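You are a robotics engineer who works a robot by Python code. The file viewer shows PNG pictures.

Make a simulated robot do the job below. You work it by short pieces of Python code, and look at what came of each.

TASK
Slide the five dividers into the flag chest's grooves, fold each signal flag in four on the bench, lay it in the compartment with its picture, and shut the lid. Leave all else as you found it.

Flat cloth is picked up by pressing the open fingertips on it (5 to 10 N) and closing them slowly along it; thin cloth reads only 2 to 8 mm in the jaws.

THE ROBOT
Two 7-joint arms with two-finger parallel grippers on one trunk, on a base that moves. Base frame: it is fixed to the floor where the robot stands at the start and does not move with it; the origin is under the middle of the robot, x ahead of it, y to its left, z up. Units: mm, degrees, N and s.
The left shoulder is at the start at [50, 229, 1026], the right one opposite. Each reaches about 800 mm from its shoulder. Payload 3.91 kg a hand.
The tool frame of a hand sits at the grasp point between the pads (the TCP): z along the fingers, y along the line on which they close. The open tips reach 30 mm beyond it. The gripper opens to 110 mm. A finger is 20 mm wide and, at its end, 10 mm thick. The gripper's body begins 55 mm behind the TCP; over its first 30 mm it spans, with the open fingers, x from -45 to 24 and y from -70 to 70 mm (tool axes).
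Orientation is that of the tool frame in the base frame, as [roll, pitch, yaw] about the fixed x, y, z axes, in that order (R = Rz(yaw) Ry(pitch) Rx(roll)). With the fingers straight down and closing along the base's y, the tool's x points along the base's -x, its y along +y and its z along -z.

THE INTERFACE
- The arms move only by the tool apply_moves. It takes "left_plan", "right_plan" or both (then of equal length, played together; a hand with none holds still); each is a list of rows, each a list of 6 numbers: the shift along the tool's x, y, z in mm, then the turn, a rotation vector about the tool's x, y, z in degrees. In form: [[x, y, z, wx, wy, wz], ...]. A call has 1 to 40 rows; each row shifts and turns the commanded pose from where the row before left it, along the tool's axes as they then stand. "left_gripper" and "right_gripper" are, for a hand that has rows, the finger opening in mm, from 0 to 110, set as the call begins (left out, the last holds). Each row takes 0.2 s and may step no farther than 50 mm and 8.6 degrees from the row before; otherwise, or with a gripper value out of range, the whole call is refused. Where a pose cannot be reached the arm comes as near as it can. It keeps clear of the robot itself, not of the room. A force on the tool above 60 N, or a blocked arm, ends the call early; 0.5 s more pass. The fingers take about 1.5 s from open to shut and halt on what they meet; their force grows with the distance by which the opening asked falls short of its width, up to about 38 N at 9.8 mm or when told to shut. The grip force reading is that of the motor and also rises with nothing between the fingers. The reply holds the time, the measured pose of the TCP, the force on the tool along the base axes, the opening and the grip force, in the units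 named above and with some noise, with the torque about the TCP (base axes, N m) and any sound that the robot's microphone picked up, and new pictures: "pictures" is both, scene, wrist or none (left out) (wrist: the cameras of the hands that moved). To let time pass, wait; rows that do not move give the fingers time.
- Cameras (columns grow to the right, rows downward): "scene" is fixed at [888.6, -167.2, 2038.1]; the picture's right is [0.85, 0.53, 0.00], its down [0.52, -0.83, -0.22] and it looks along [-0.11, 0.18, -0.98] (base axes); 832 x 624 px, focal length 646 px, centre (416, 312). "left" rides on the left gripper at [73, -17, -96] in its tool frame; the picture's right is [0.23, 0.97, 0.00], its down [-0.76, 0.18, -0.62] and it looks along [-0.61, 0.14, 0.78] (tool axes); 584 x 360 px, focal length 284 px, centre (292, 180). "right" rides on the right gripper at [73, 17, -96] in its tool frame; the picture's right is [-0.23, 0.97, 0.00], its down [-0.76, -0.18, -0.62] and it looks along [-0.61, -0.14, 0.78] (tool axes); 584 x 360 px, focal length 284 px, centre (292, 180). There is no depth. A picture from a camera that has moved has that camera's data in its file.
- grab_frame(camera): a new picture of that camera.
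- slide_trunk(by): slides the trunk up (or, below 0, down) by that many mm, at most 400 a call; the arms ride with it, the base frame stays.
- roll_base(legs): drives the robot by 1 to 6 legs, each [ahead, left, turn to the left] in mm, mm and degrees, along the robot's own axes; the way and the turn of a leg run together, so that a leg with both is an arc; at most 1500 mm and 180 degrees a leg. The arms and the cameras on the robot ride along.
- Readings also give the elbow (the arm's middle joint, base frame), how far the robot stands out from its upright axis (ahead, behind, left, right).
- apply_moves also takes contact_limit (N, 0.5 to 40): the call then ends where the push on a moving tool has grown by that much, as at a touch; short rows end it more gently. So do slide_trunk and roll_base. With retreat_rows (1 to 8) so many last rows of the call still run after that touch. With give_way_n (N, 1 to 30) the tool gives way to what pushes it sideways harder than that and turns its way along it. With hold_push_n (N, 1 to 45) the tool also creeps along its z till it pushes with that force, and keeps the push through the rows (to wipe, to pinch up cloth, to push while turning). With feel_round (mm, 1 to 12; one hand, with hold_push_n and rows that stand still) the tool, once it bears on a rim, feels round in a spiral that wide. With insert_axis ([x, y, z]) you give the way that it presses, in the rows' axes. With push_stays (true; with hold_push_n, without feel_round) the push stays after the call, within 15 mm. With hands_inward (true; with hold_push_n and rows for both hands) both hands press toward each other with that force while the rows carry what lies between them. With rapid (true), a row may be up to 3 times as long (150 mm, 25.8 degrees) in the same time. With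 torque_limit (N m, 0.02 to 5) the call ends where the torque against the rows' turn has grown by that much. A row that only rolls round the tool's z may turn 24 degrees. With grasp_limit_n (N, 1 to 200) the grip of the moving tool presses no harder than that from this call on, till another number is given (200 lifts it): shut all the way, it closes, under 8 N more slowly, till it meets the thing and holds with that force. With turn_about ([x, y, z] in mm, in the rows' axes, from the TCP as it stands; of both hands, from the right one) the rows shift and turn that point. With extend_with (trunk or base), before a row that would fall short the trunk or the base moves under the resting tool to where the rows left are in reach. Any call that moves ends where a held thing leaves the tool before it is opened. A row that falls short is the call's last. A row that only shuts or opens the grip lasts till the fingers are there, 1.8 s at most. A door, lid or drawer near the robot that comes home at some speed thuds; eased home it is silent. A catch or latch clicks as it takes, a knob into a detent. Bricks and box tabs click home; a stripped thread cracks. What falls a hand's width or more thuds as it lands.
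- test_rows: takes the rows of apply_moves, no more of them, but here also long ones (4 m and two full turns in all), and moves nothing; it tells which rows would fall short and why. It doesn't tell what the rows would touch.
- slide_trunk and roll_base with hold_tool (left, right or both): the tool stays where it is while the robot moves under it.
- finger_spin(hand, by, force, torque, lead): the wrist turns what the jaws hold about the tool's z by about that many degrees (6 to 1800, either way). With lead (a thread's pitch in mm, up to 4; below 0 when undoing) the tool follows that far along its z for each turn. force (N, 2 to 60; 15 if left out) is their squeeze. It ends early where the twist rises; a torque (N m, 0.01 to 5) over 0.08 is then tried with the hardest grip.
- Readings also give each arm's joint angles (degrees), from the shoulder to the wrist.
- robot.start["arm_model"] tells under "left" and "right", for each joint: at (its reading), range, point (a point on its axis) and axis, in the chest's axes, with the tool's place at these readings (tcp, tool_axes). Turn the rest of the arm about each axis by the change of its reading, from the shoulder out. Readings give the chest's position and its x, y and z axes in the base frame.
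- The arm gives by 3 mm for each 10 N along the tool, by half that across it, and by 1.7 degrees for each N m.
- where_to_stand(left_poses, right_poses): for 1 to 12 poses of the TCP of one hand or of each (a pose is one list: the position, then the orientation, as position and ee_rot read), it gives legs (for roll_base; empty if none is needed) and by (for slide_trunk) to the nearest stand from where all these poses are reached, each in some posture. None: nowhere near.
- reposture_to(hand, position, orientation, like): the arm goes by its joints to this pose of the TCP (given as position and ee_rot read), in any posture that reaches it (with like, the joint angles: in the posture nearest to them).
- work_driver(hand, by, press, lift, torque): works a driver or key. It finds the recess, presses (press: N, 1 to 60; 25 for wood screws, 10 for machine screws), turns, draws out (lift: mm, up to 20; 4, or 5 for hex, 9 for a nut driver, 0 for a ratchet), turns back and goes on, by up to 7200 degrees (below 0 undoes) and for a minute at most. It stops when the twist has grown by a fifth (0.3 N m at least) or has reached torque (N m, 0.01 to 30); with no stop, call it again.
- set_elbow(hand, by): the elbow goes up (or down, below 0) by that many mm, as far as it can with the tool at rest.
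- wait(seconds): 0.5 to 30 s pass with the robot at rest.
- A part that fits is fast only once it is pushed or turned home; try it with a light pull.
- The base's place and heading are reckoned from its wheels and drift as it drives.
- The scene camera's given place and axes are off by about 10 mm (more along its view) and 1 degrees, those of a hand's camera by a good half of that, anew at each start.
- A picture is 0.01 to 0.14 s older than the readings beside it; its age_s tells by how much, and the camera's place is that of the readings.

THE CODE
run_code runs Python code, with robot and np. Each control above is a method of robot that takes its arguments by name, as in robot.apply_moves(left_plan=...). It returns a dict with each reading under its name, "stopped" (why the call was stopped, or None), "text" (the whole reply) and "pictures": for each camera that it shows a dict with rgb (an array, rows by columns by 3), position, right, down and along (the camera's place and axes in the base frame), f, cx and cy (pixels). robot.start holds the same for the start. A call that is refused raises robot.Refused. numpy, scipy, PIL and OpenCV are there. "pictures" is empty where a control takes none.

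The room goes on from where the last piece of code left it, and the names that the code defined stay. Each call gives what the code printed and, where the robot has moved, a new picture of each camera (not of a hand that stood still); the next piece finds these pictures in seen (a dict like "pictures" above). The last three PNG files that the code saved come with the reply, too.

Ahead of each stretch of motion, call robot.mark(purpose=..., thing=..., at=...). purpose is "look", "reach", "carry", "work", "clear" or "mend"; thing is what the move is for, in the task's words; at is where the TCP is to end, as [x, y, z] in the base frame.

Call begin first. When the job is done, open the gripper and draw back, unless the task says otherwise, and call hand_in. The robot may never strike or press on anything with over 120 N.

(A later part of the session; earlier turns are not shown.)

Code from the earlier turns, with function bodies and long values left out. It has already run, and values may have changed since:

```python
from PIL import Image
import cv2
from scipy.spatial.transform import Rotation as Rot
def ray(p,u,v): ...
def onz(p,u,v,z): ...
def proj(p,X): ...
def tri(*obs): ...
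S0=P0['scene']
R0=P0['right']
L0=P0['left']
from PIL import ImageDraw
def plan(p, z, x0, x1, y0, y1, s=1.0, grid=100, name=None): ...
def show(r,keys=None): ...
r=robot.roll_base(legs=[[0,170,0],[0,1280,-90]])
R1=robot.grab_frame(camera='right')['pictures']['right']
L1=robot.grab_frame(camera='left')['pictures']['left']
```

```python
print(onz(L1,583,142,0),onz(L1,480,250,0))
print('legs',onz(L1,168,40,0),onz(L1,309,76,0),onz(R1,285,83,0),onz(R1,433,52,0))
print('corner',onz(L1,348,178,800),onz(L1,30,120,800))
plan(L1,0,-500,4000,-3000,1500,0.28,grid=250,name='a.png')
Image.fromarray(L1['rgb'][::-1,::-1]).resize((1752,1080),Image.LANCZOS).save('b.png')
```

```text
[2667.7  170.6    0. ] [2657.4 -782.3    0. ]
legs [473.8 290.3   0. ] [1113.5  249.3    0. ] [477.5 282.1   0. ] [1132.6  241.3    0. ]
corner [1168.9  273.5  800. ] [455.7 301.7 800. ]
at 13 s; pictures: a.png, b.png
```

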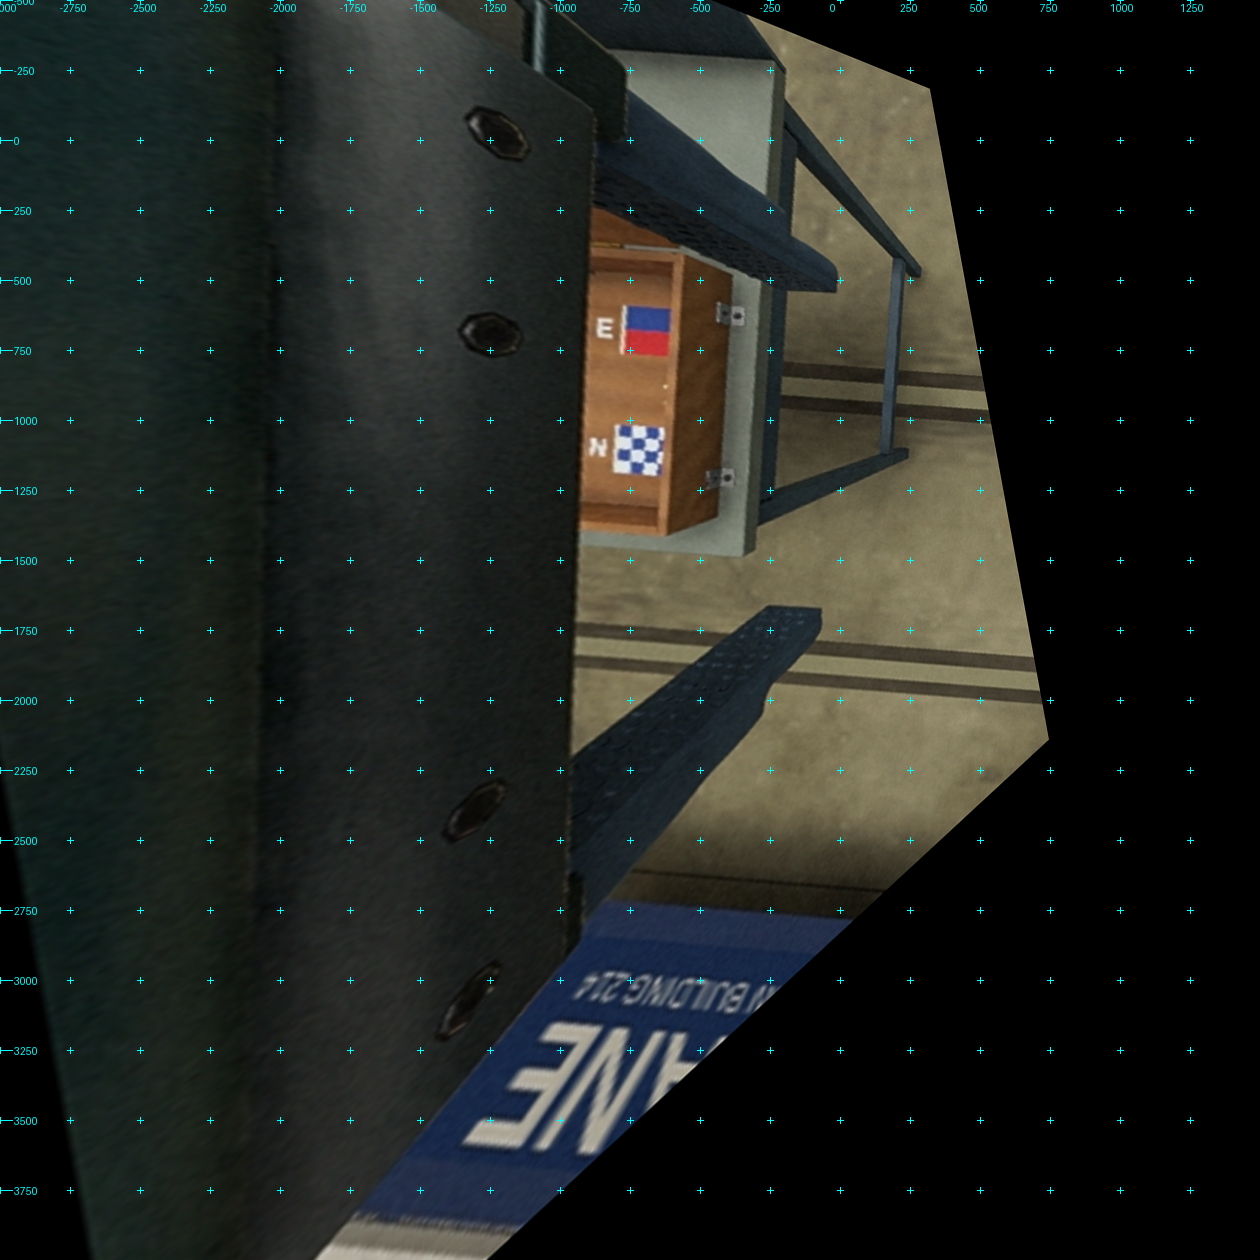

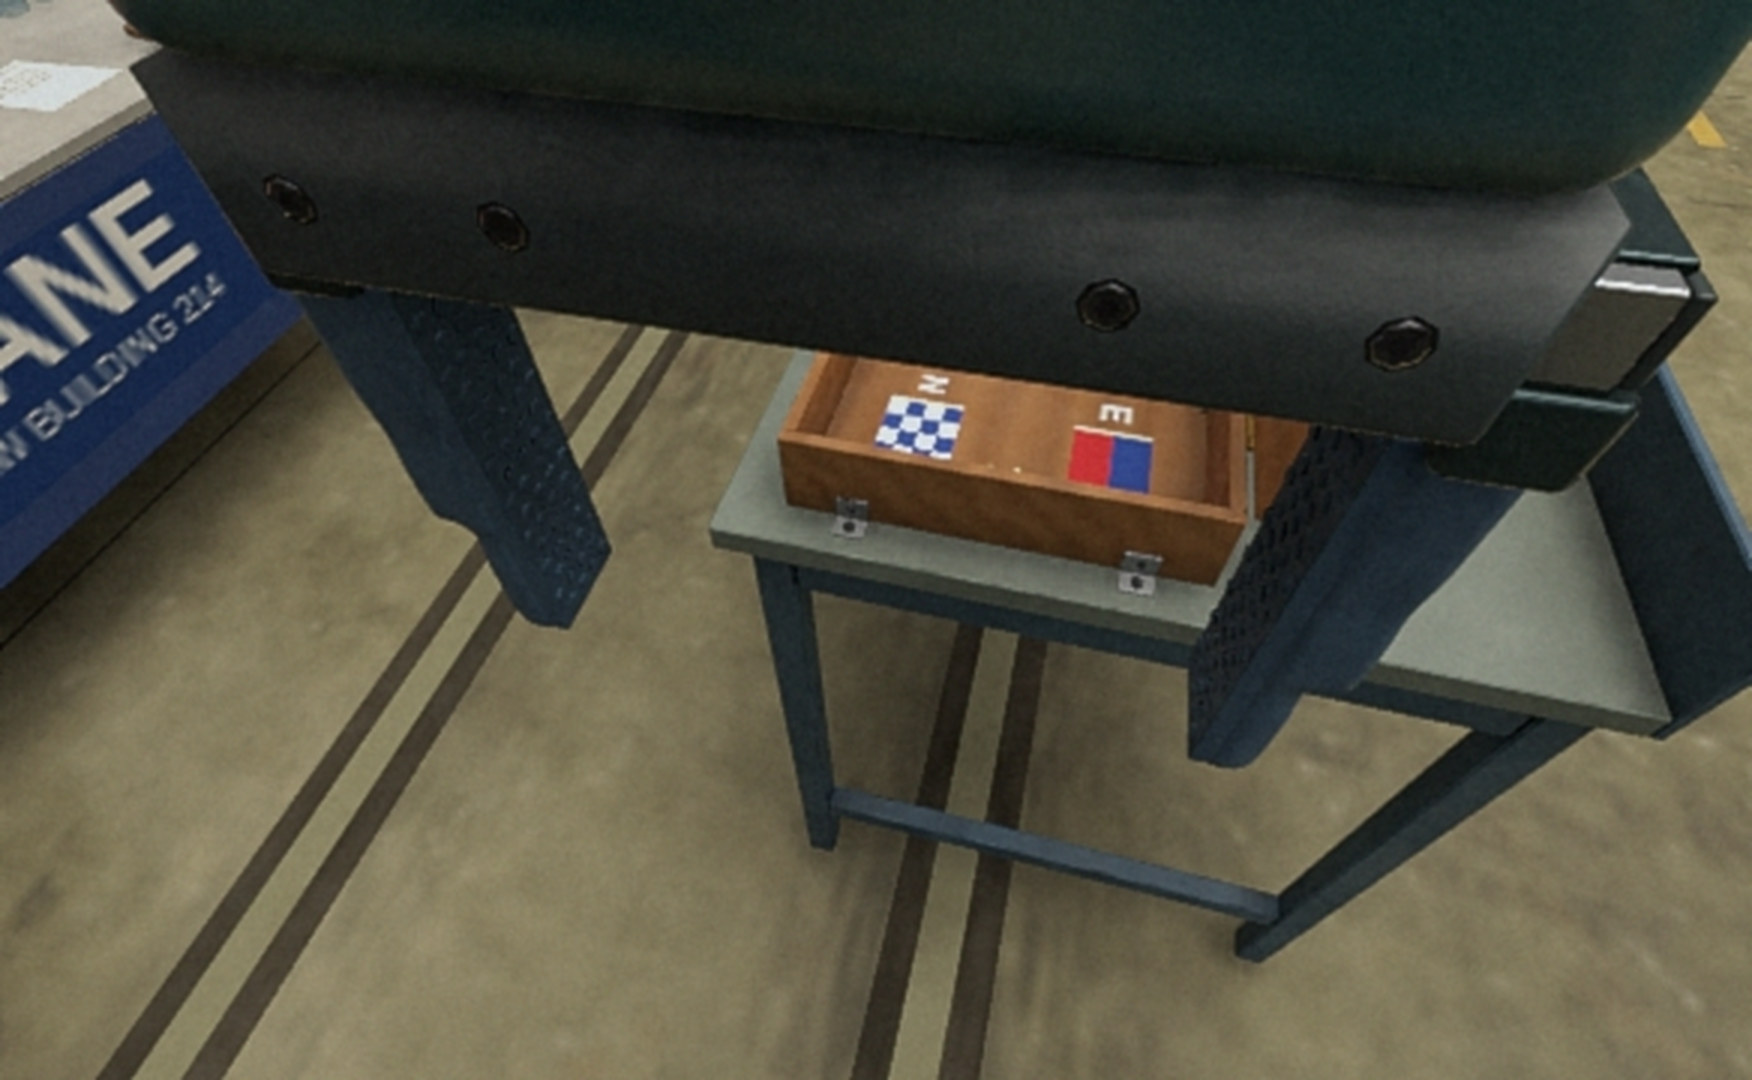

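```python
r=robot.roll_base(legs=[[0,1270,-90],[60,560,0]])
show(r)
R2=robot.grab_frame(camera='right')['pictures']['right'];L2=robot.grab_frame(camera='left')['pictures']['left']
S2=r['pictures']['scene']
```

```text
t: 29.4
left_position: [1148.4, -528.2, 1258.9]
left_ee_rot: [-179.9, -0.2, -4.0]
left_wrist_force: [0.1, 0.1, -0.2]
left_wrist_torque: [-0.01, 0.01, 0.0]
left_gripper_width: 110.2
left_gripper_force: 0.1
left_joint angles: [158.6, 14.1, -127.8, 59.0, -28.0, 115.4, -144.2]
left_elbow: [1356.7, -689.7, 1304.9]
right_position: [1204.2, -181.3, 1216.5]
right_ee_rot: [-179.7, -0.3, -3.7]
right_wrist_force: [-0.1, 0.2, -0.1]
right_wrist_torque: [-0.02, -0.01, 0.0]
right_gripper_width: 110.2
right_gripper_force: 0.1
right_joint angles: [164.1, 30.3, -127.9, 80.8, -33.4, 110.6, -141.1]
right_elbow: [1435.0, -31.9, 1287.0]
trunk travel left (down, up): [-246.0, 257.0]
robot x, y, heading: [1546.7, -413.7, 176.7]
stands out: [440.0, 300.0, 360.0, 450.0]
chest position: [1547.4, -412.4, 1025.8]
chest axes: [[-0.9979, 0.065, 0.0], [-0.065, -0.9979, 0.0002], [0.0, 0.0002, 1.0]]
cut short: leg 1
at 29 s; pictures: scene, right, left
```

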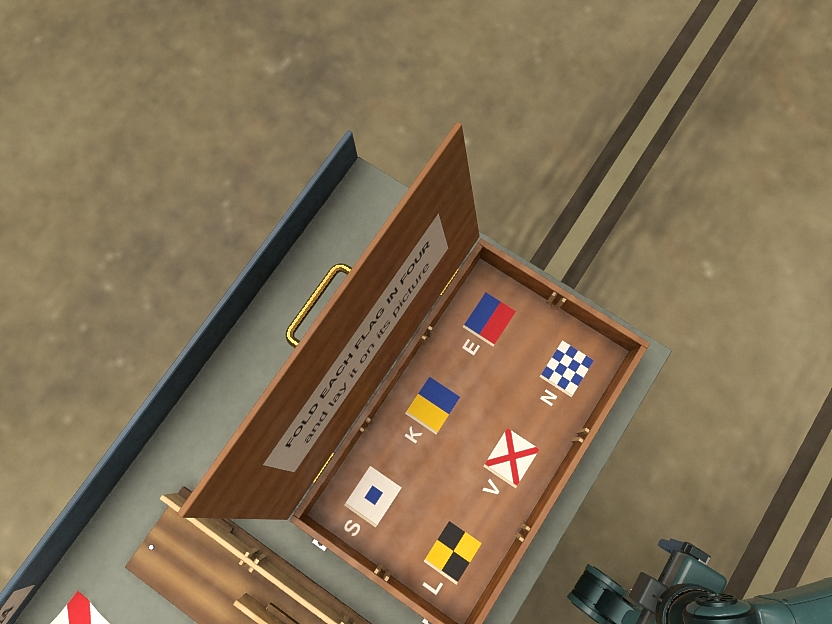

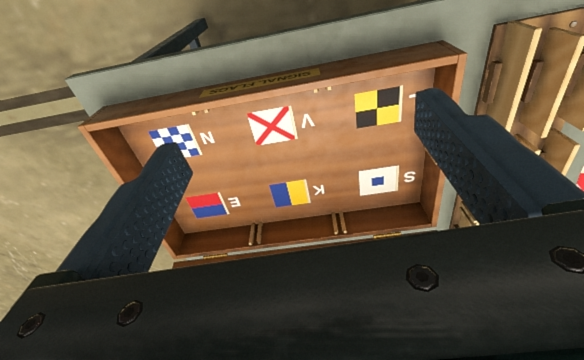

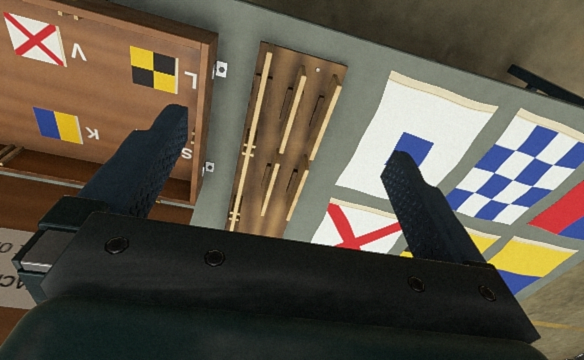

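```python
def up(p,name,k=3,box=None,flip=True):
    im=Image.fromarray(p['rgb'])
    if box: im=im.crop(box)
    im=im.resize((int(im.width*k),int(im.height*k)),Image.LANCZOS)
    if flip: im=im.rotate(180)
    im.save(name)
plan(L2,800,500,1300,-1800,0,0.9,name='a.png')
up(L2,'b.png',3,flip=False);up(R2,'c.png',3,flip=False)
```

```text
at 29 s; pictures: a.png, b.png, c.png
```

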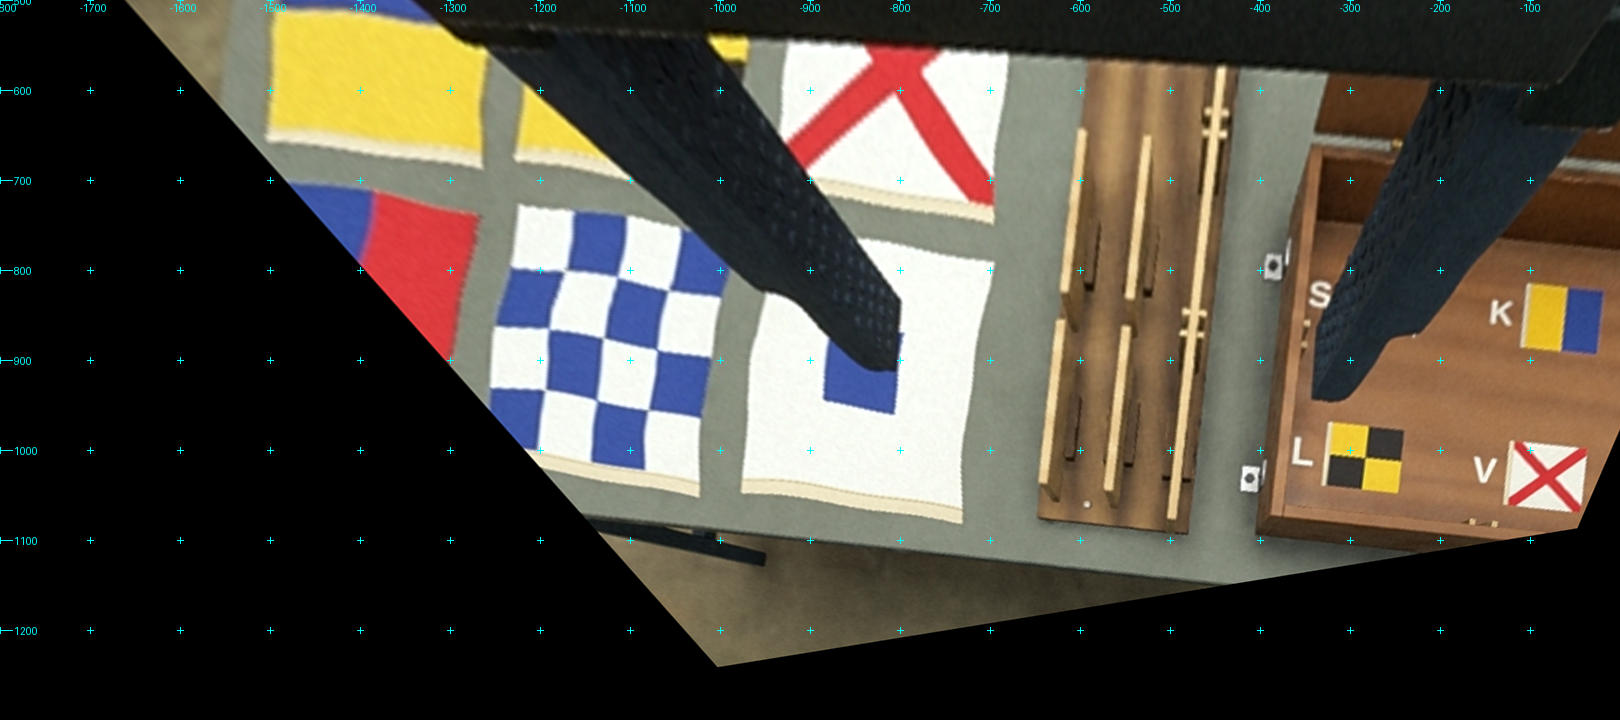

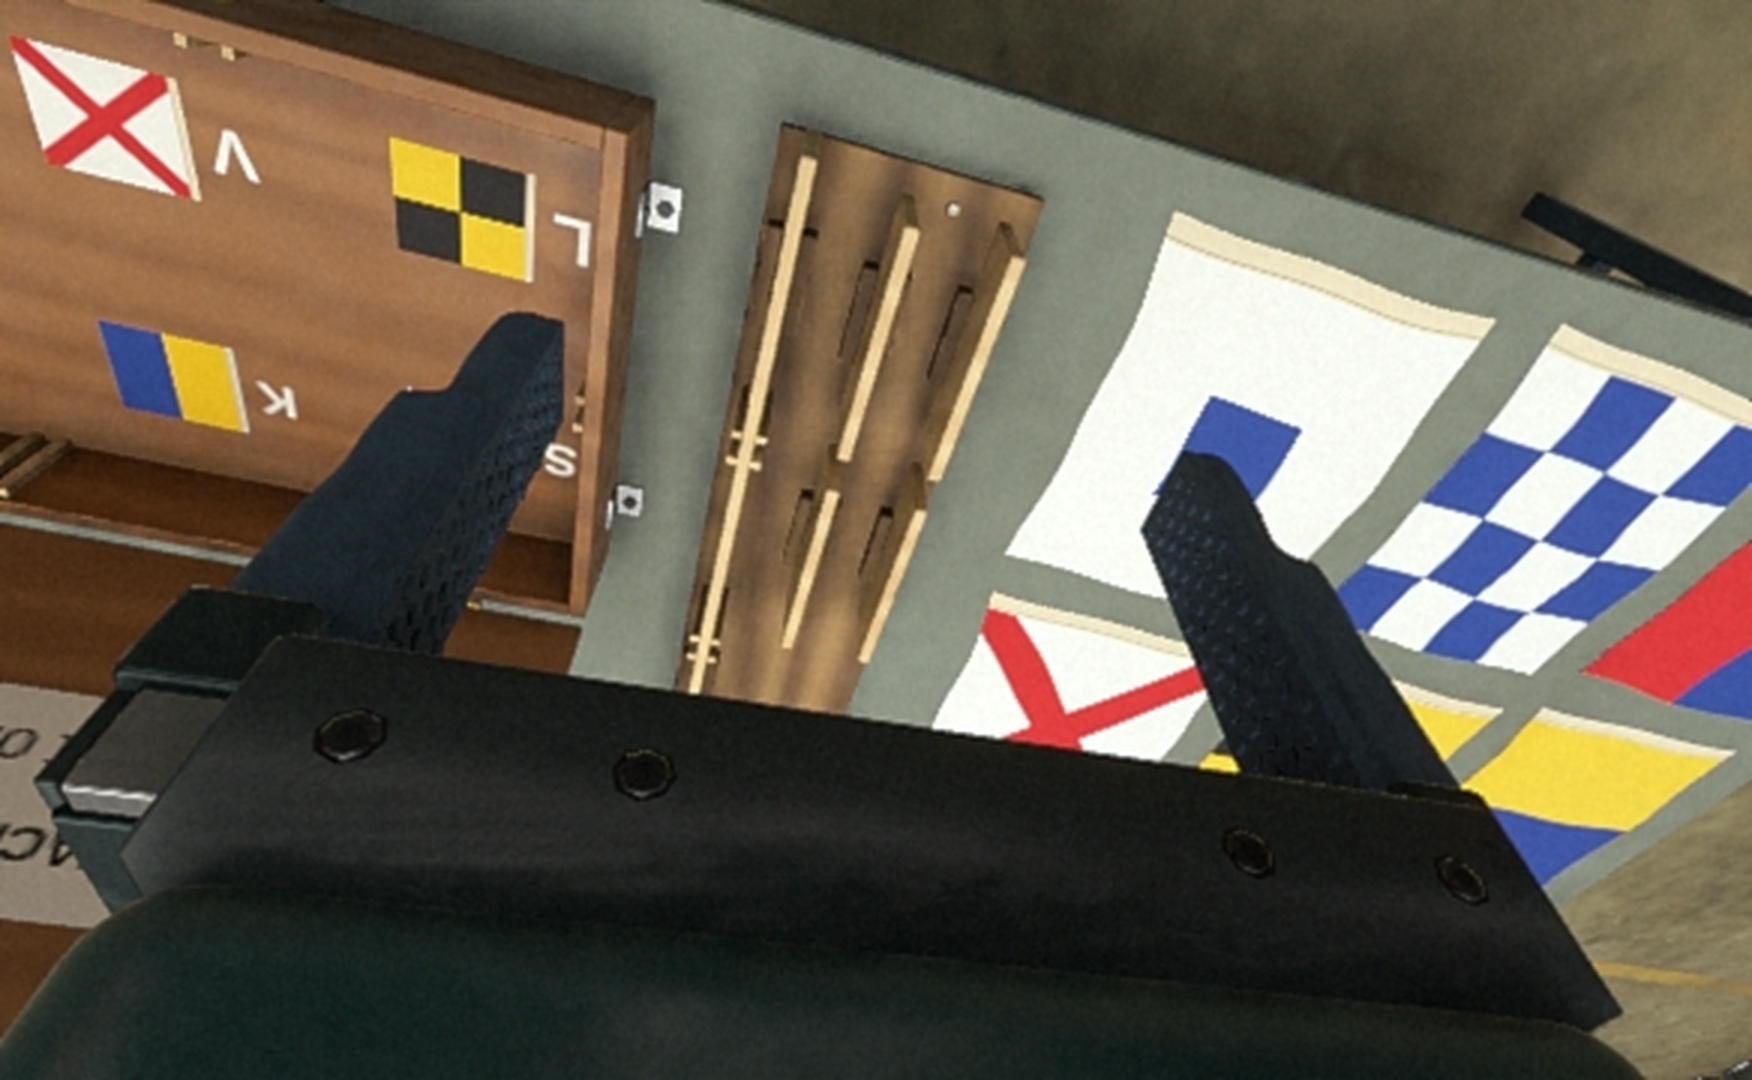

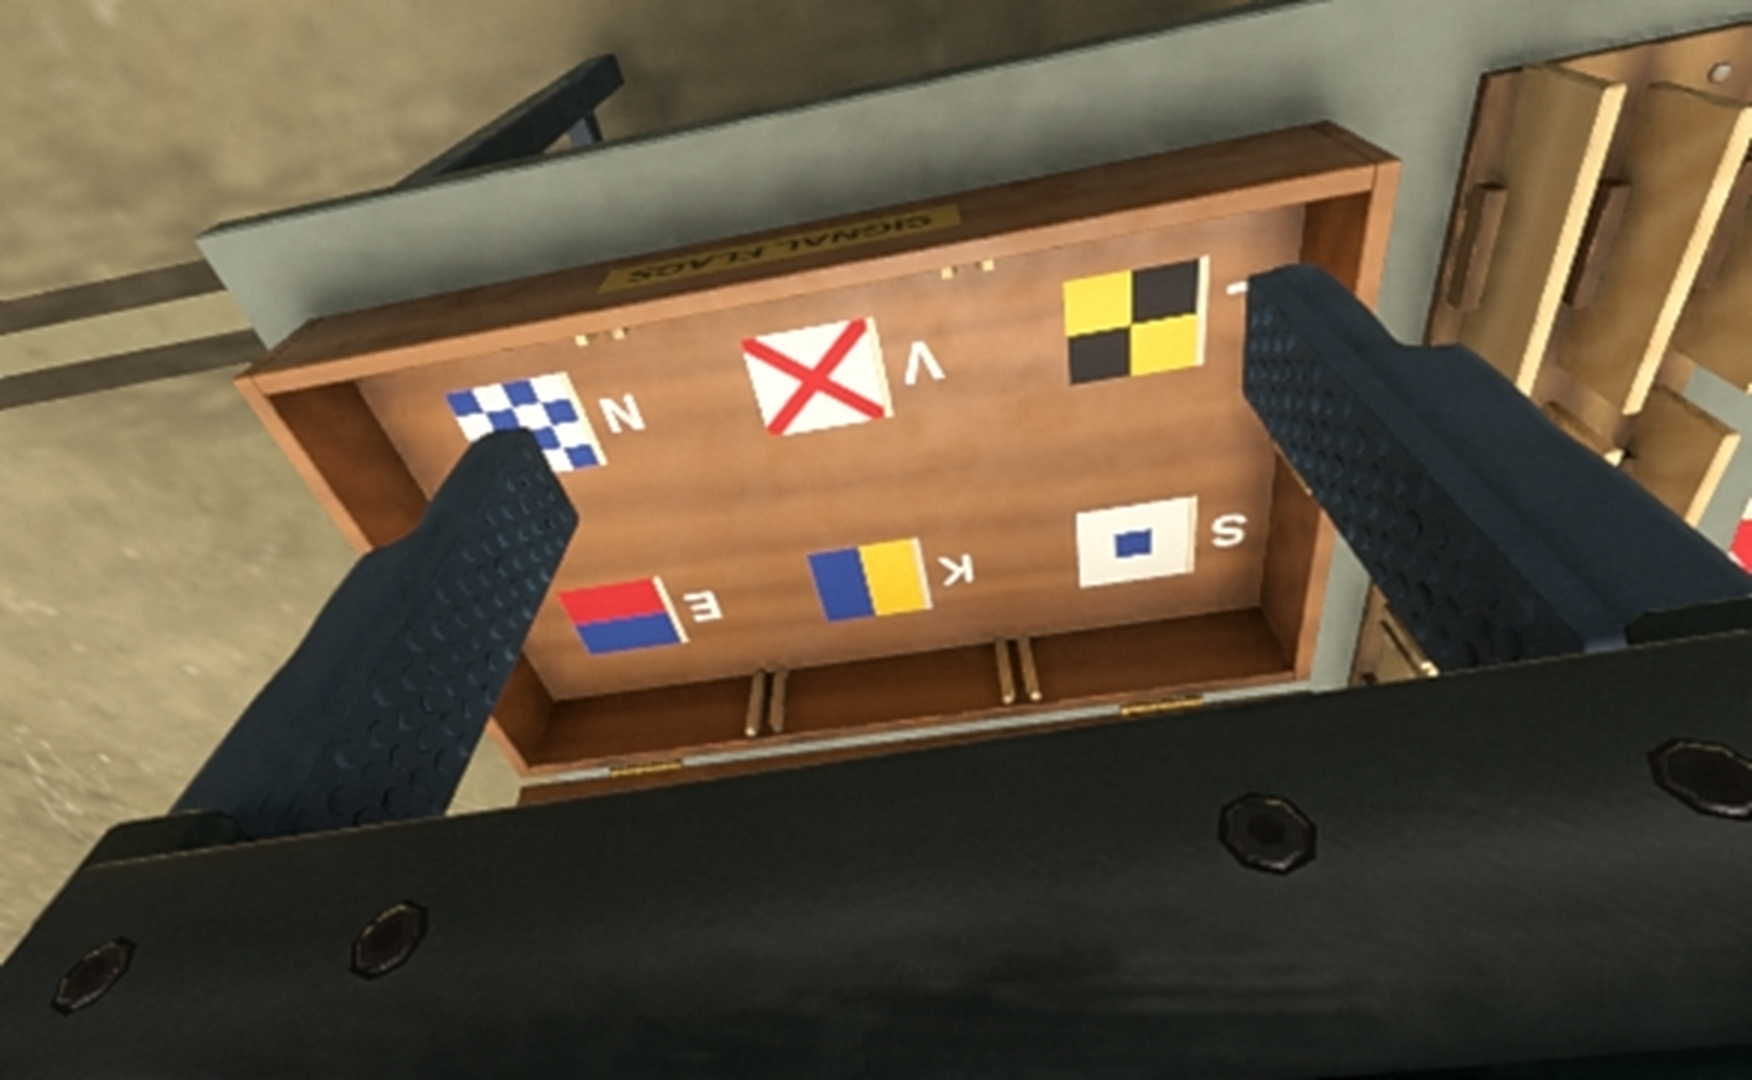

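```python
def grab(cam,n=4):
    ps=[robot.grab_frame(camera=cam)['pictures'][cam] for _ in range(n)]
    p=dict(ps[-1]); p['rgb']=np.clip(np.mean([q['rgb'].astype(float) for q in ps],0)+.5,0,255).astype(np.uint8)
    for k in ('position','right','down','along'): p[k]=np.mean([np.array(q[k],float) for q in ps],0)
    return p
S2=grab('scene',8);R2=grab('right',8);L2=grab('left',8)
def tiles(items,name,k=8,r=24,cols=4):
    n=len(items);rows=(n+cols-1)//cols;w=int(2*r*k)
    out=Image.new('RGB',(w*cols,w*rows))
    for i,(p,u,v) in enumerate(items):
        u=int(round(u));v=int(round(v))
        im=Image.fromarray(p['rgb']).crop((u-r,v-r,u+r,v+r)).resize((w,w),Image.BICUBIC)
        d=ImageDraw.Draw(im)
        for a in range((u-r+9)//10*10,u+r,10): d.line([((a-u+r)*k,0),((a-u+r)*k,6)],fill=(0,255,255)); d.text(((a-u+r)*k+2,6),str(a),fill=(0,255,255))
        for a in range((v-r+9)//10*10,v+r,10): d.line([(0,(a-v+r)*k),(6,(a-v+r)*k)],fill=(0,255,255)); d.text((8,(a-v+r)*k-5),str(a),fill=(0,255,255))
        out.paste(im,((i%cols)*w,(i//cols)*w))
    out.save(name)
tiles([(S2,556,300),(S2,581,435),(S2,523,532),(S2,382,572),(S2,365,425),(S2,427,333),(S2,252,561),(S2,175,500)],'a.png',k=10,r=20)
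tiles([(R2,255,234),(R2,339,223),(R2,200,112),(R2,322,90),(L2,248,150),(L2,234,216),(L2,192,138),(L2,68,16)],'b.png',k=10,r=20)
r=robot.wait(seconds=0.5) if False else None
```

```text
at 29 s; pictures: a.png, b.png
```

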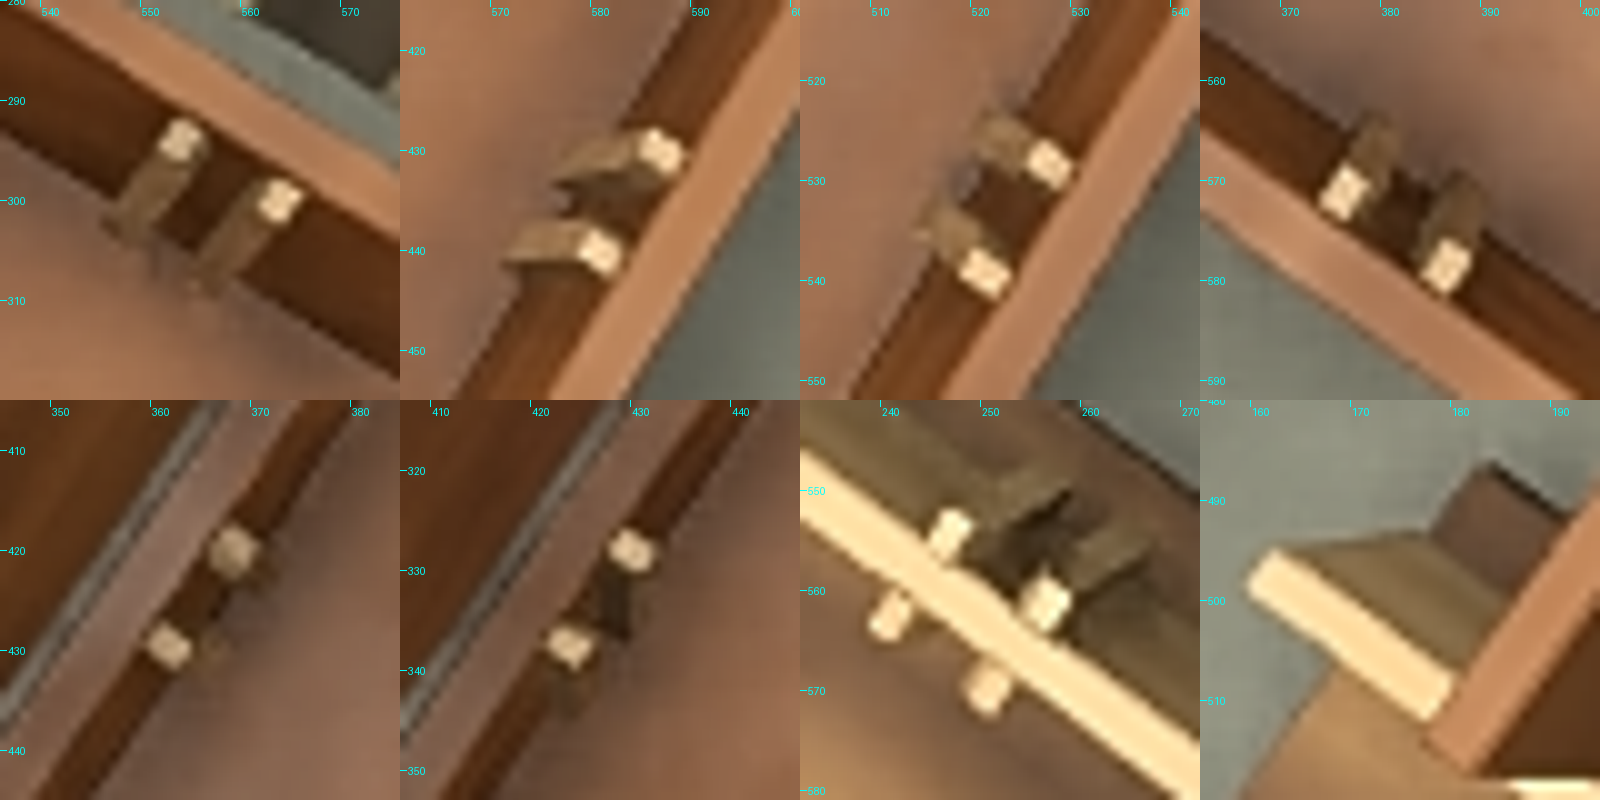

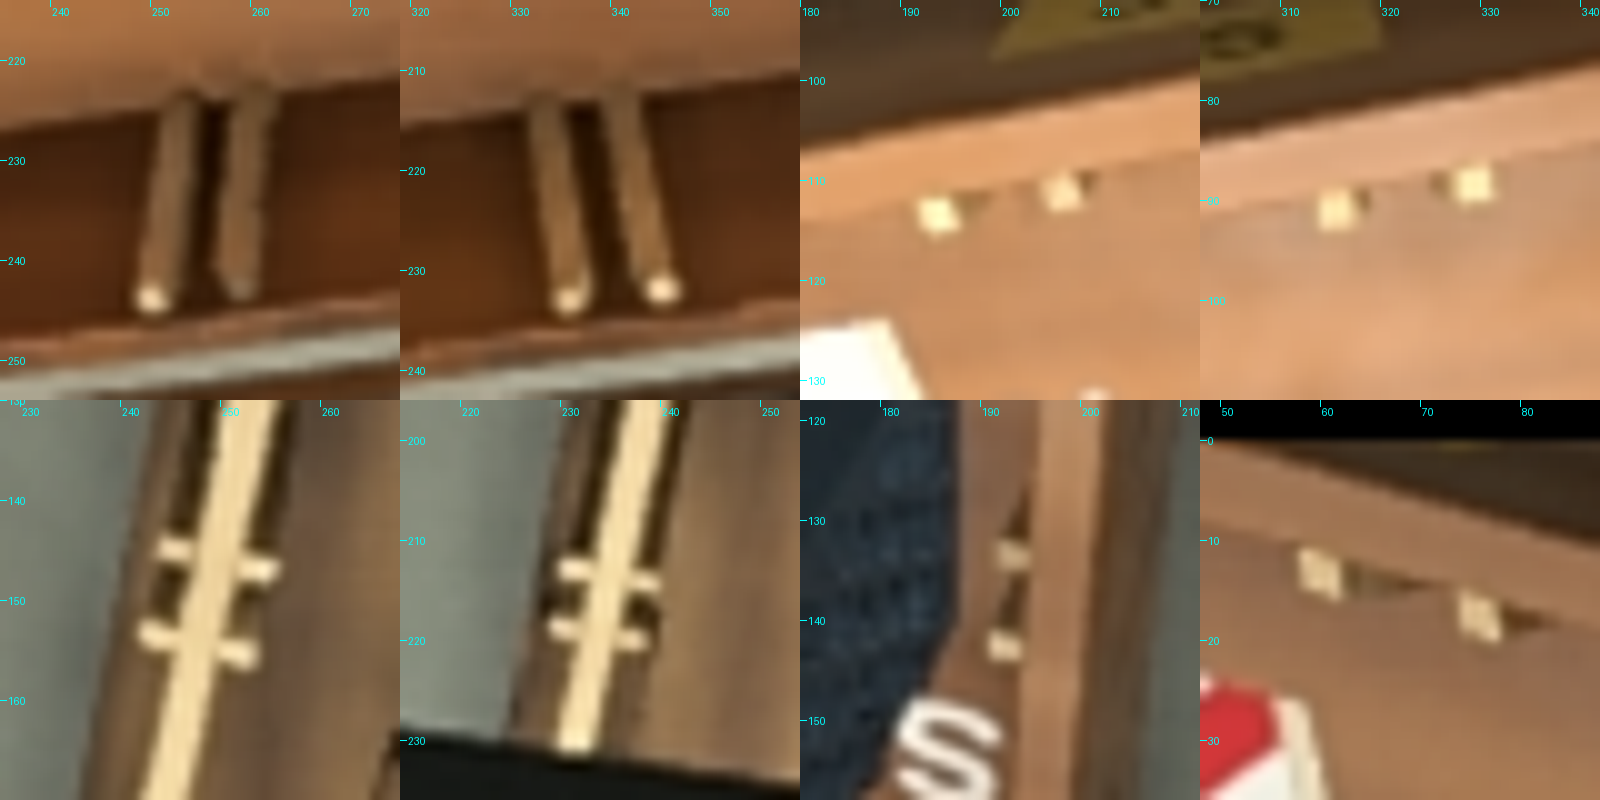

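```python
from scipy.optimize import least_squares
from scipy.ndimage import map_coordinates, gaussian_filter
def Rz(a):
    c,s=np.cos(np.radians(a)),np.sin(np.radians(a));return np.array([[c,-s,0],[s,c,0],[0,0,1.]])
def camR(p):
    M=np.stack([p['right'],p['down'],p['along']],1).astype(float)
    U,_,Vt=np.linalg.svd(M);return U@Vt
def mkcam(p,R,t):
    q=dict(p);q['position']=t;q['right'],q['down'],q['along']=R[:,0],R[:,1],R[:,2];return q
def corr(p,c,T):
    # c: mount error (rotvec deg in camera axes, shift mm in camera axes, focal %), T:(x,y,yaw): W = Rz(yaw) @ base + (x,y)
    R=camR(p);t=np.array(p['position'],float)+R@c[3:6];R=R@Rot.from_rotvec(np.radians(c[:3])).as_matrix()
    Q=Rz(T[2]);q=mkcam(p,Q@R,Q@t+np.array([T[0],T[1],0]))
    if len(c)>6: q['f']=p['f']*(1+c[6]/100)
    return q
M0=dict(a=175.,b=295.,t=12.,zb=800.,zf=808.,zt=880.,pw=85.,ph=70.,px=87.,py=198.,pox=0.,poy=0.)
PIC=dict(S=(1,1),K=(1,0),E=(1,-1),L=(-1,1),V=(-1,0),N=(-1,-1))
def pt(m,n):
    k=n[0]
    if k in PIC: return np.array([PIC[k][0]*m['px']+m['pox']+n[1]*m['ph']/2,PIC[k][1]*m['py']+m['poy']+n[2]*m['pw']/2,m['zf']])
    if k=='ot': return np.array([n[1]*(m['a']+m['t']),n[2]*(m['b']+m['t']),m['zt']])
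    if k=='ob': return np.array([n[1]*(m['a']+m['t']),n[2]*(m['b']+m['t']),m['zb']])
    if k=='it': return np.array([n[1]*m['a'],n[2]*m['b'],m['zt']])
    if k=='if': return np.array([n[1]*m['a'],n[2]*m['b'],m['zf']])
obsm=[]
def addq(v,k,name,order,pts):
    for o,q in zip(order,pts):
        if q is not None: obsm.append((v,(name,)+o,np.array(q)/k))
oh=[(-1,-1),(-1,1),(1,1),(1,-1)];os_=[(1,-1),(-1,-1),(-1,1),(1,1)]
addq('R2',3,'V',oh,[(741,339),(874,318),(894,415),(772,437)]);addq('R2',3,'L',oh,[(1062,280),(1209,255),(1204,365),(1071,385)])
addq('R2',3,'N',oh,[(446,392),(570,372),(606,463),None]);addq('R2',3,'E',oh,[(558,592),(660,576),(689,642),(590,655)])
addq('R2',3,'K',oh,[(807,553),(918,538),(932,607),(826,622)]);addq('R2',3,'S',oh,[(1076,513),(1197,495),(1194,573),(1081,588)])
addq('R2',3,'ot',oh,[(234,379),(1401,159),None,None]);addq('R2',3,'it',oh,[(267,395),(1373,189),(1294,672),(533,765)])
addq('R2',3,'if',oh,[None,None,(1259,607),(553,701)]);addq('R2',3,'ob',oh,[(313,319),(1329,121),None,None])
addq('L2',3,'V',oh,[(10,36),(176,78),(202,201),(50,165)]);addq('L2',3,'L',oh,[(389,139),(535,174),(533,283),(400,249)]);addq('L2',3,'K',oh,[(99,320),(233,347),(249,434),(124,406)])
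addq('L2',3,'ot',oh,[None,(630,133),(585,613),None]);addq('L2',3,'it',oh,[None,(603,149),(569,604),None]);addq('L2',3,'ob',oh,[None,(655,100),None,None])
addq('S',2,'E',os_,[(972,585),(1031,622),(988,692),(925,653)]);addq('S',2,'N',os_,[(1126,681),(1188,718),(1145,793),(1080,754)])
addq('S',2,'K',os_,[(860,754),(920,794),(875,868),(810,826)]);addq('S',2,'V',os_,[(1015,857),(1078,898),(1033,975),(967,932)])
addq('S',2,'S',os_,[(742,932),(803,974),(753,1053),(689,1011)]);addq('S',2,'L',os_,[(901,1042),(963,1085),(915,1167),(848,1123)])
addq('S',2,'ot',os_,[(960,477),(1298,688),None,(586,1035)]);addq('S',2,'if',os_,[(959,515),(1258,703),(929,1243),(614,1029)])
addq('R0',3,'ob',oh,[None,None,(772,633),None]);addq('L0',3,'ob',oh,[None,None,(62,402),(863,557)])
views={'S':(S2,'scene','T0'),'R0':(R0,'right','T0'),'L0':(L0,'left','T0'),'R2':(R2,'right','T2'),'L2':(L2,'left','T2')}
def pack(d): return np.concatenate([np.atleast_1d(d[k]) for k in d]).astype(float)
def unpack(x,d):
    o={};i=0
    for k in d:
        n=np.size(d[k]);o[k]=x[i:i+n] if np.ndim(d[k]) else x[i];i+=n
    return o
par=dict(M0);par.update(scene=np.zeros(6),right=np.zeros(6),left=np.zeros(6),T0=np.array([952.,-52,181.55]),T2=np.array([930.,-10,185.]))
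def vcam(m,v):
    p,c,T=views[v];return corr(p,m[c],m[T])
def res(x):
    m=unpack(x,par);C={v:vcam(m,v) for v in views};r=[]
    for v,n,q in obsm: r+=list((proj(C[v],pt(m,n))-q)/0.5)
    r+=list(m['scene']/[.7,.7,.7,7,7,12])+list(m['right']/[.4,.4,.4,3.5,3.5,5])+list(m['left']/[.4,.4,.4,3.5,3.5,5])
    return np.array(r)
s=least_squares(res,pack(par),loss='soft_l1');par=unpack(s.x,par)
np.set_printoptions(precision=2)
print({k:np.round(v,2) for k,v in par.items()});print(np.sqrt(np.mean(s.fun**2))*.5)
C={v:vcam(par,v) for v in views}
for v,n,q in obsm:
    e=proj(C[v],pt(par,n))-q
    if np.linalg.norm(e)>1: print(v,n,e)
```

```text
{'a': np.float64(171.16), 'b': np.float64(295.52), 't': np.float64(11.43), 'zb': np.float64(794.18), 'zf': np.float64(806.19), 'zt': np.float64(874.53), 'pw': np.float64(83.88), 'ph': np.float64(70.52), 'px': np.float64(87.89), 'py': np.float64(200.65), 'pox': np.float64(-0.3), 'poy': np.float64(-0.05), 'scene': array([-0.21, -0.51,  0.2 , -0.08, -0.91, -7.68]), 'right': array([ 0.23,  0.24,  0.3 ,  1.89, -1.03, 11.54]), 'left': array([-0.37,  0.77,  0.31, -1.4 ,  0.15, -9.57]), 'T0': array([950.18, -57.95, 181.66]), 'T2': array([948.81,  15.8 , 186.07])}
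0.6120250900017968
R2 ('L', -1, -1) [1.09 0.52]
R2 ('N', -1, 1) [-1.45 -0.12]
L2 ('L', -1, -1) [ 0.83 -0.81]
L2 ('ot', -1, 1) [-1.21  0.05]
L2 ('ot', 1, 1) [-0.39  1.47]
S ('N', -1, -1) [-0.19  1.34]
S ('N', -1, 1) [-0.98  0.28]
S ('S', 1, 1) [ 0.61 -0.85]
S ('L', 1, -1) [-0.77 -0.71]
S ('L', 1, 1) [ 0.53 -0.94]
S ('ot', 1, 1) [-1.85  2.57]
S ('if', -1, 1) [-0.87  4.45]
at 29 s; pictures: none, as the robot has not moved
```

```python
def proj(p,X):
    X=np.asarray(X,float)-p['position']
    w=X@p['along'];x=(X@p['right'])/w;y=(X@p['down'])/w
    g=1+p.get('k1',0)*(x*x+y*y)
    return np.stack([p['cx']+p['f']*x*g, p['cy']+p['f']*y*g],-1)
def ray(p,u,v):
    x=(u-p['cx'])/p['f'];y=(v-p['cy'])/p['f'];x0,y0=x,y
    for _ in range(8):
        g=1+p.get('k1',0)*(x*x+y*y);x=x0/g;y=y0/g
    d=np.array(p['along'])+np.array(p['right'])*x+np.array(p['down'])*y
    return np.array(p['position'],float), d/np.linalg.norm(d)
def corr(p,c,T):
    R=camR(p);t=np.array(p['position'],float)+R@c[3:6];R=R@Rot.from_rotvec(np.radians(c[:3])).as_matrix()
    Q=Rz(T[2]);q=mkcam(p,Q@R,Q@t+np.array([T[0],T[1],0]))
    if len(c)>6: q['f']=p['f']*(1+c[6]/100);q['k1']=c[7]/100
    return q
for c in ('scene','right','left'): par[c]=np.zeros(8)
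def res(x):
    m=unpack(x,par);C={v:vcam(m,v) for v in views};r=[]
    for v,n,q in obsm: r+=list((proj(C[v],pt(m,n))-q)/0.5)
    r+=list(m['scene']/[.7,.7,.7,7,7,12,2,5])+list(m['right']/[.4,.4,.4,3.5,3.5,5,2,5])+list(m['left']/[.4,.4,.4,3.5,3.5,5,2,5])
    return np.array(r)
s=least_squares(res,pack(par),loss='soft_l1');par=unpack(s.x,par)
def pp(d): print({k:np.round(v,2).tolist() for k,v in d.items()})
pp(par);print(np.sqrt(np.mean(s.fun**2))*.5)
C={v:vcam(par,v) for v in views}
for v,n,q in obsm:
    e=proj(C[v],pt(par,n))-q
    if np.linalg.norm(e)>1: print(v,n,e)
```

```text
{'a': 171.3, 'b': 295.71, 't': 11.35, 'zb': 795.71, 'zf': 807.3, 'zt': 876.0, 'pw': 84.06, 'ph': 70.76, 'px': 88.06, 'py': 201.01, 'pox': -0.17, 'poy': -0.23, 'scene': [-0.02, -0.53, 0.19, -0.32, 1.35, -5.2, 0.07, -4.39], 'right': [0.27, 0.25, 0.27, 2.15, -0.58, 6.71, 0.11, 1.04], 'left': [-0.42, 0.85, 0.29, -0.92, -0.23, -10.23, -0.22, -0.15], 'T0': [949.02, -57.56, 181.62], 'T2': [949.8, 14.55, 186.03]}
0.5415792292938828
R2 ('L', -1, -1) [0.96 0.63]
R2 ('N', -1, 1) [-1.3  -0.09]
R2 ('if', 1, -1) [ 1.11 -0.06]
L2 ('L', -1, -1) [ 0.85 -0.9 ]
L2 ('ot', -1, 1) [-1.25  0.05]
L2 ('ot', 1, 1) [-0.46  1.48]
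S ('N', -1, -1) [0.03 1.22]
S ('L', 1, -1) [-0.81 -0.67]
S ('L', 1, 1) [ 0.44 -1.24]
S ('ot', 1, 1) [-1.74  2.29]
S ('if', -1, 1) [-1.06  2.83]
at 29 s; pictures: none, as the robot has not moved
```

```python
def segs_chest(m):
    S=[]
    cyc=[(-1,-1),(-1,1),(1,1),(1,-1)]
    for n in PIC:
        for i in range(4): S.append((pt(m,(n,)+cyc[i]),pt(m,(n,)+cyc[(i+1)%4])))
    for n in ('E','L','N'):
        S.append((pt(m,(n,0,-1)),pt(m,(n,0,.8))))
    for n in ('K','L','N'):
        S.append((pt(m,(n,-1,m['hs'])),pt(m,(n,1,m['hs']))))
    for n in ('ot','it','if','ob'):
        for i in range(4): S.append((pt(m,(n,)+cyc[i]),pt(m,(n,)+cyc[(i+1)%4])))
    return np.array(S)
def boxes_chest(m):
    a,b,t,zb,zt=m['a'],m['b'],m['t'],m['zb'],m['zt']
    return [([-a-t,-b-t,zb],[-a,b+t,zt]),([a,-b-t,zb],[a+t,b+t,zt]),([-a,-b-t,zb],[a,-b,zt]),([-a,b,zb],[a,b+t,zt]),([-a,-b,zb],[a,b,m['zf']])]
def occl(o,P,boxes,sh=0.6):
    hid=np.zeros(len(P),bool);D=P-o
    D=np.where(np.abs(D)<1e-9,1e-9,D)
    for lo,hi in boxes:
        lo=np.array(lo)+sh;hi=np.array(hi)-sh
        t1=(lo-o)/D;t2=(hi-o)/D
        tn=np.minimum(t1,t2).max(1);tf=np.maximum(t1,t2).min(1)
        hid|=(tn<tf)&(tn<1)&(tf>0)
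    return hid
def polymask(polys,k=3,shape=(360,584),dil=3):
    mk=np.zeros(shape,np.uint8)
    for q in polys: cv2.fillPoly(mk,[np.round(np.array(q)/k).astype(np.int32)],1)
    return cv2.dilate(mk,np.ones((2*dil+1,2*dil+1),np.uint8))>0
BODY={'right':[(0,965),(115,825),(200,810),(250,843),(1630,640),(1640,612),(1752,595),(1752,1080),(0,1080)],
      'left':[(0,1030),(100,905),(35,780),(115,665),(190,586),(330,600),(335,640),(1390,790),(1480,790),(1622,1015),(1665,1080),(0,1080)]}
FING={'right':[[(170,812),(360,552),(410,530),(480,432),(530,425),(580,518),(445,818),(240,845)],[(1246,273),(1315,262),(1400,343),(1465,343),(1752,590),(1752,640),(1435,675),(1241,392)]],
      'left':[[(230,590),(398,390),(448,385),(505,312),(565,320),(565,420),(443,655),(330,640)],[(1140,528),(1185,450),(1230,458),(1280,555),(1318,565),(1460,790),(1238,775)]]}
MASK={h:polymask([BODY[h]]+FING[h]) for h in BODY}
def measure(cam,segs,boxes,mask=None,rng=2.5,step=3.0,thr=6,trim=2.5,sig=0.7):
    img=cam['rgb'].astype(float);H,Wd=img.shape[:2]
    img=gaussian_filter(img,(sig,sig,0));out=[]
    ts=np.arange(-rng-1.5,rng+1.51,0.25)
    for i,(A,B) in enumerate(segs):
        n0=max(2,int(np.linalg.norm(B-A)/ (step*max(30,min(np.linalg.norm(A-cam['position']),np.linalg.norm(B-cam['position']),np.linalg.norm((A+B)/2-cam['position'])))/cam['f'])))
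        n0=min(n0,70)
        f=(np.arange(n0)+.5)/n0;P=A+f[:,None]*(B-A)
        ok=((P-cam['position'])@cam['along']>30)&~occl(cam['position'],P,boxes)
        if not ok.any(): continue
        q=proj(cam,P);d=proj(cam,P+(B-A)/np.linalg.norm(B-A)*.5)-q;pl=np.linalg.norm(d,axis=1)*2;d/=np.linalg.norm(d,axis=1)[:,None];nn=np.stack([-d[:,1],d[:,0]],1)
        Lm=np.linalg.norm(B-A);ok&=(np.minimum(f,1-f)*Lm*pl>trim)
        ok&=(q[:,0]>5)&(q[:,0]<Wd-5)&(q[:,1]>5)&(q[:,1]<H-5)
        for j in np.nonzero(ok)[0]:
            if mask is not None and mask[int(q[j,1]),int(q[j,0])]: continue
            xy=q[j]+ts[:,None]*nn[j]-.5
            pr=np.stack([map_coordinates(img[...,c],[xy[:,1],xy[:,0]],order=1,mode='nearest') for c in range(3)],1)
            g=np.linalg.norm(pr[4:]-pr[:-4],axis=1);tt=ts[2:-2]
            pk=[k for k in range(2,len(g)-2) if g[k]>=g[k-1] and g[k]>g[k+1] and g[k]>thr and abs(tt[k])<=rng]
            if not pk: continue
            k=max(pk,key=lambda k:g[k]*np.exp(-(tt[k]/rng)**2))
            lo=max(0,k-3);hi=min(len(g),k+4);w=np.clip(g[lo:hi]-0.6*g[k],0,None);t=(w*tt[lo:hi]).sum()/w.sum()
            out.append((i,f[j],*(q[j]+t*nn[j]),*nn[j],g[k]))
    return np.array(out).reshape(-1,7)
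def eres(cam,segs,E):
    if len(E)==0: return np.zeros(0)
    i=E[:,0].astype(int);P=segs[i,0]+E[:,1:2]*(segs[i,1]-segs[i,0])
    return ((proj(cam,P)-E[:,2:4])*E[:,4:6]).sum(1)
def overlay(cam,segs,name,k=3,E=None,box=None,col=(0,255,0),pts=None):
    im=Image.fromarray(cam['rgb']);o=np.zeros(2)
    if box: im=im.crop(box);o=np.array(box[:2])
    im=im.resize((int(im.width*k),int(im.height*k)),Image.BICUBIC);d=ImageDraw.Draw(im)
    for A,B in segs:
        P=A+np.linspace(0,1,21)[:,None]*(B-A);P=P[(P-cam['position'])@cam['along']>20]
        if len(P)>1: d.line([tuple(x) for x in (proj(cam,P)-o)*k],fill=col)
    if E is not None:
        for e in E:
            u,v=(e[2:4]-o)*k;d.ellipse([u-1.5,v-1.5,u+1.5,v+1.5],fill=(255,0,255))
    if pts is not None:
        for u,v in (proj(cam,np.array(pts))-o)*k:
            d.line([(u-5,v),(u+5,v)],fill=(255,0,0));d.line([(u,v-5),(u,v+5)],fill=(255,0,0))
    if name: im.save(name)
    return im
par['hs']=-0.07
R1v=R1;views.update(R1=(R1,'right','T1'),L1=(L1,'left','T1'))
par['T1']=np.array([935.,-5,183.8])
for v in ('S','R2','L2'):
    overlay(vcam(par,v),segs_chest(par),v+'.png',k=2 if v=='S' else 3)
```

```text
at 29 s; pictures: S.png, R2.png, L2.png
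```

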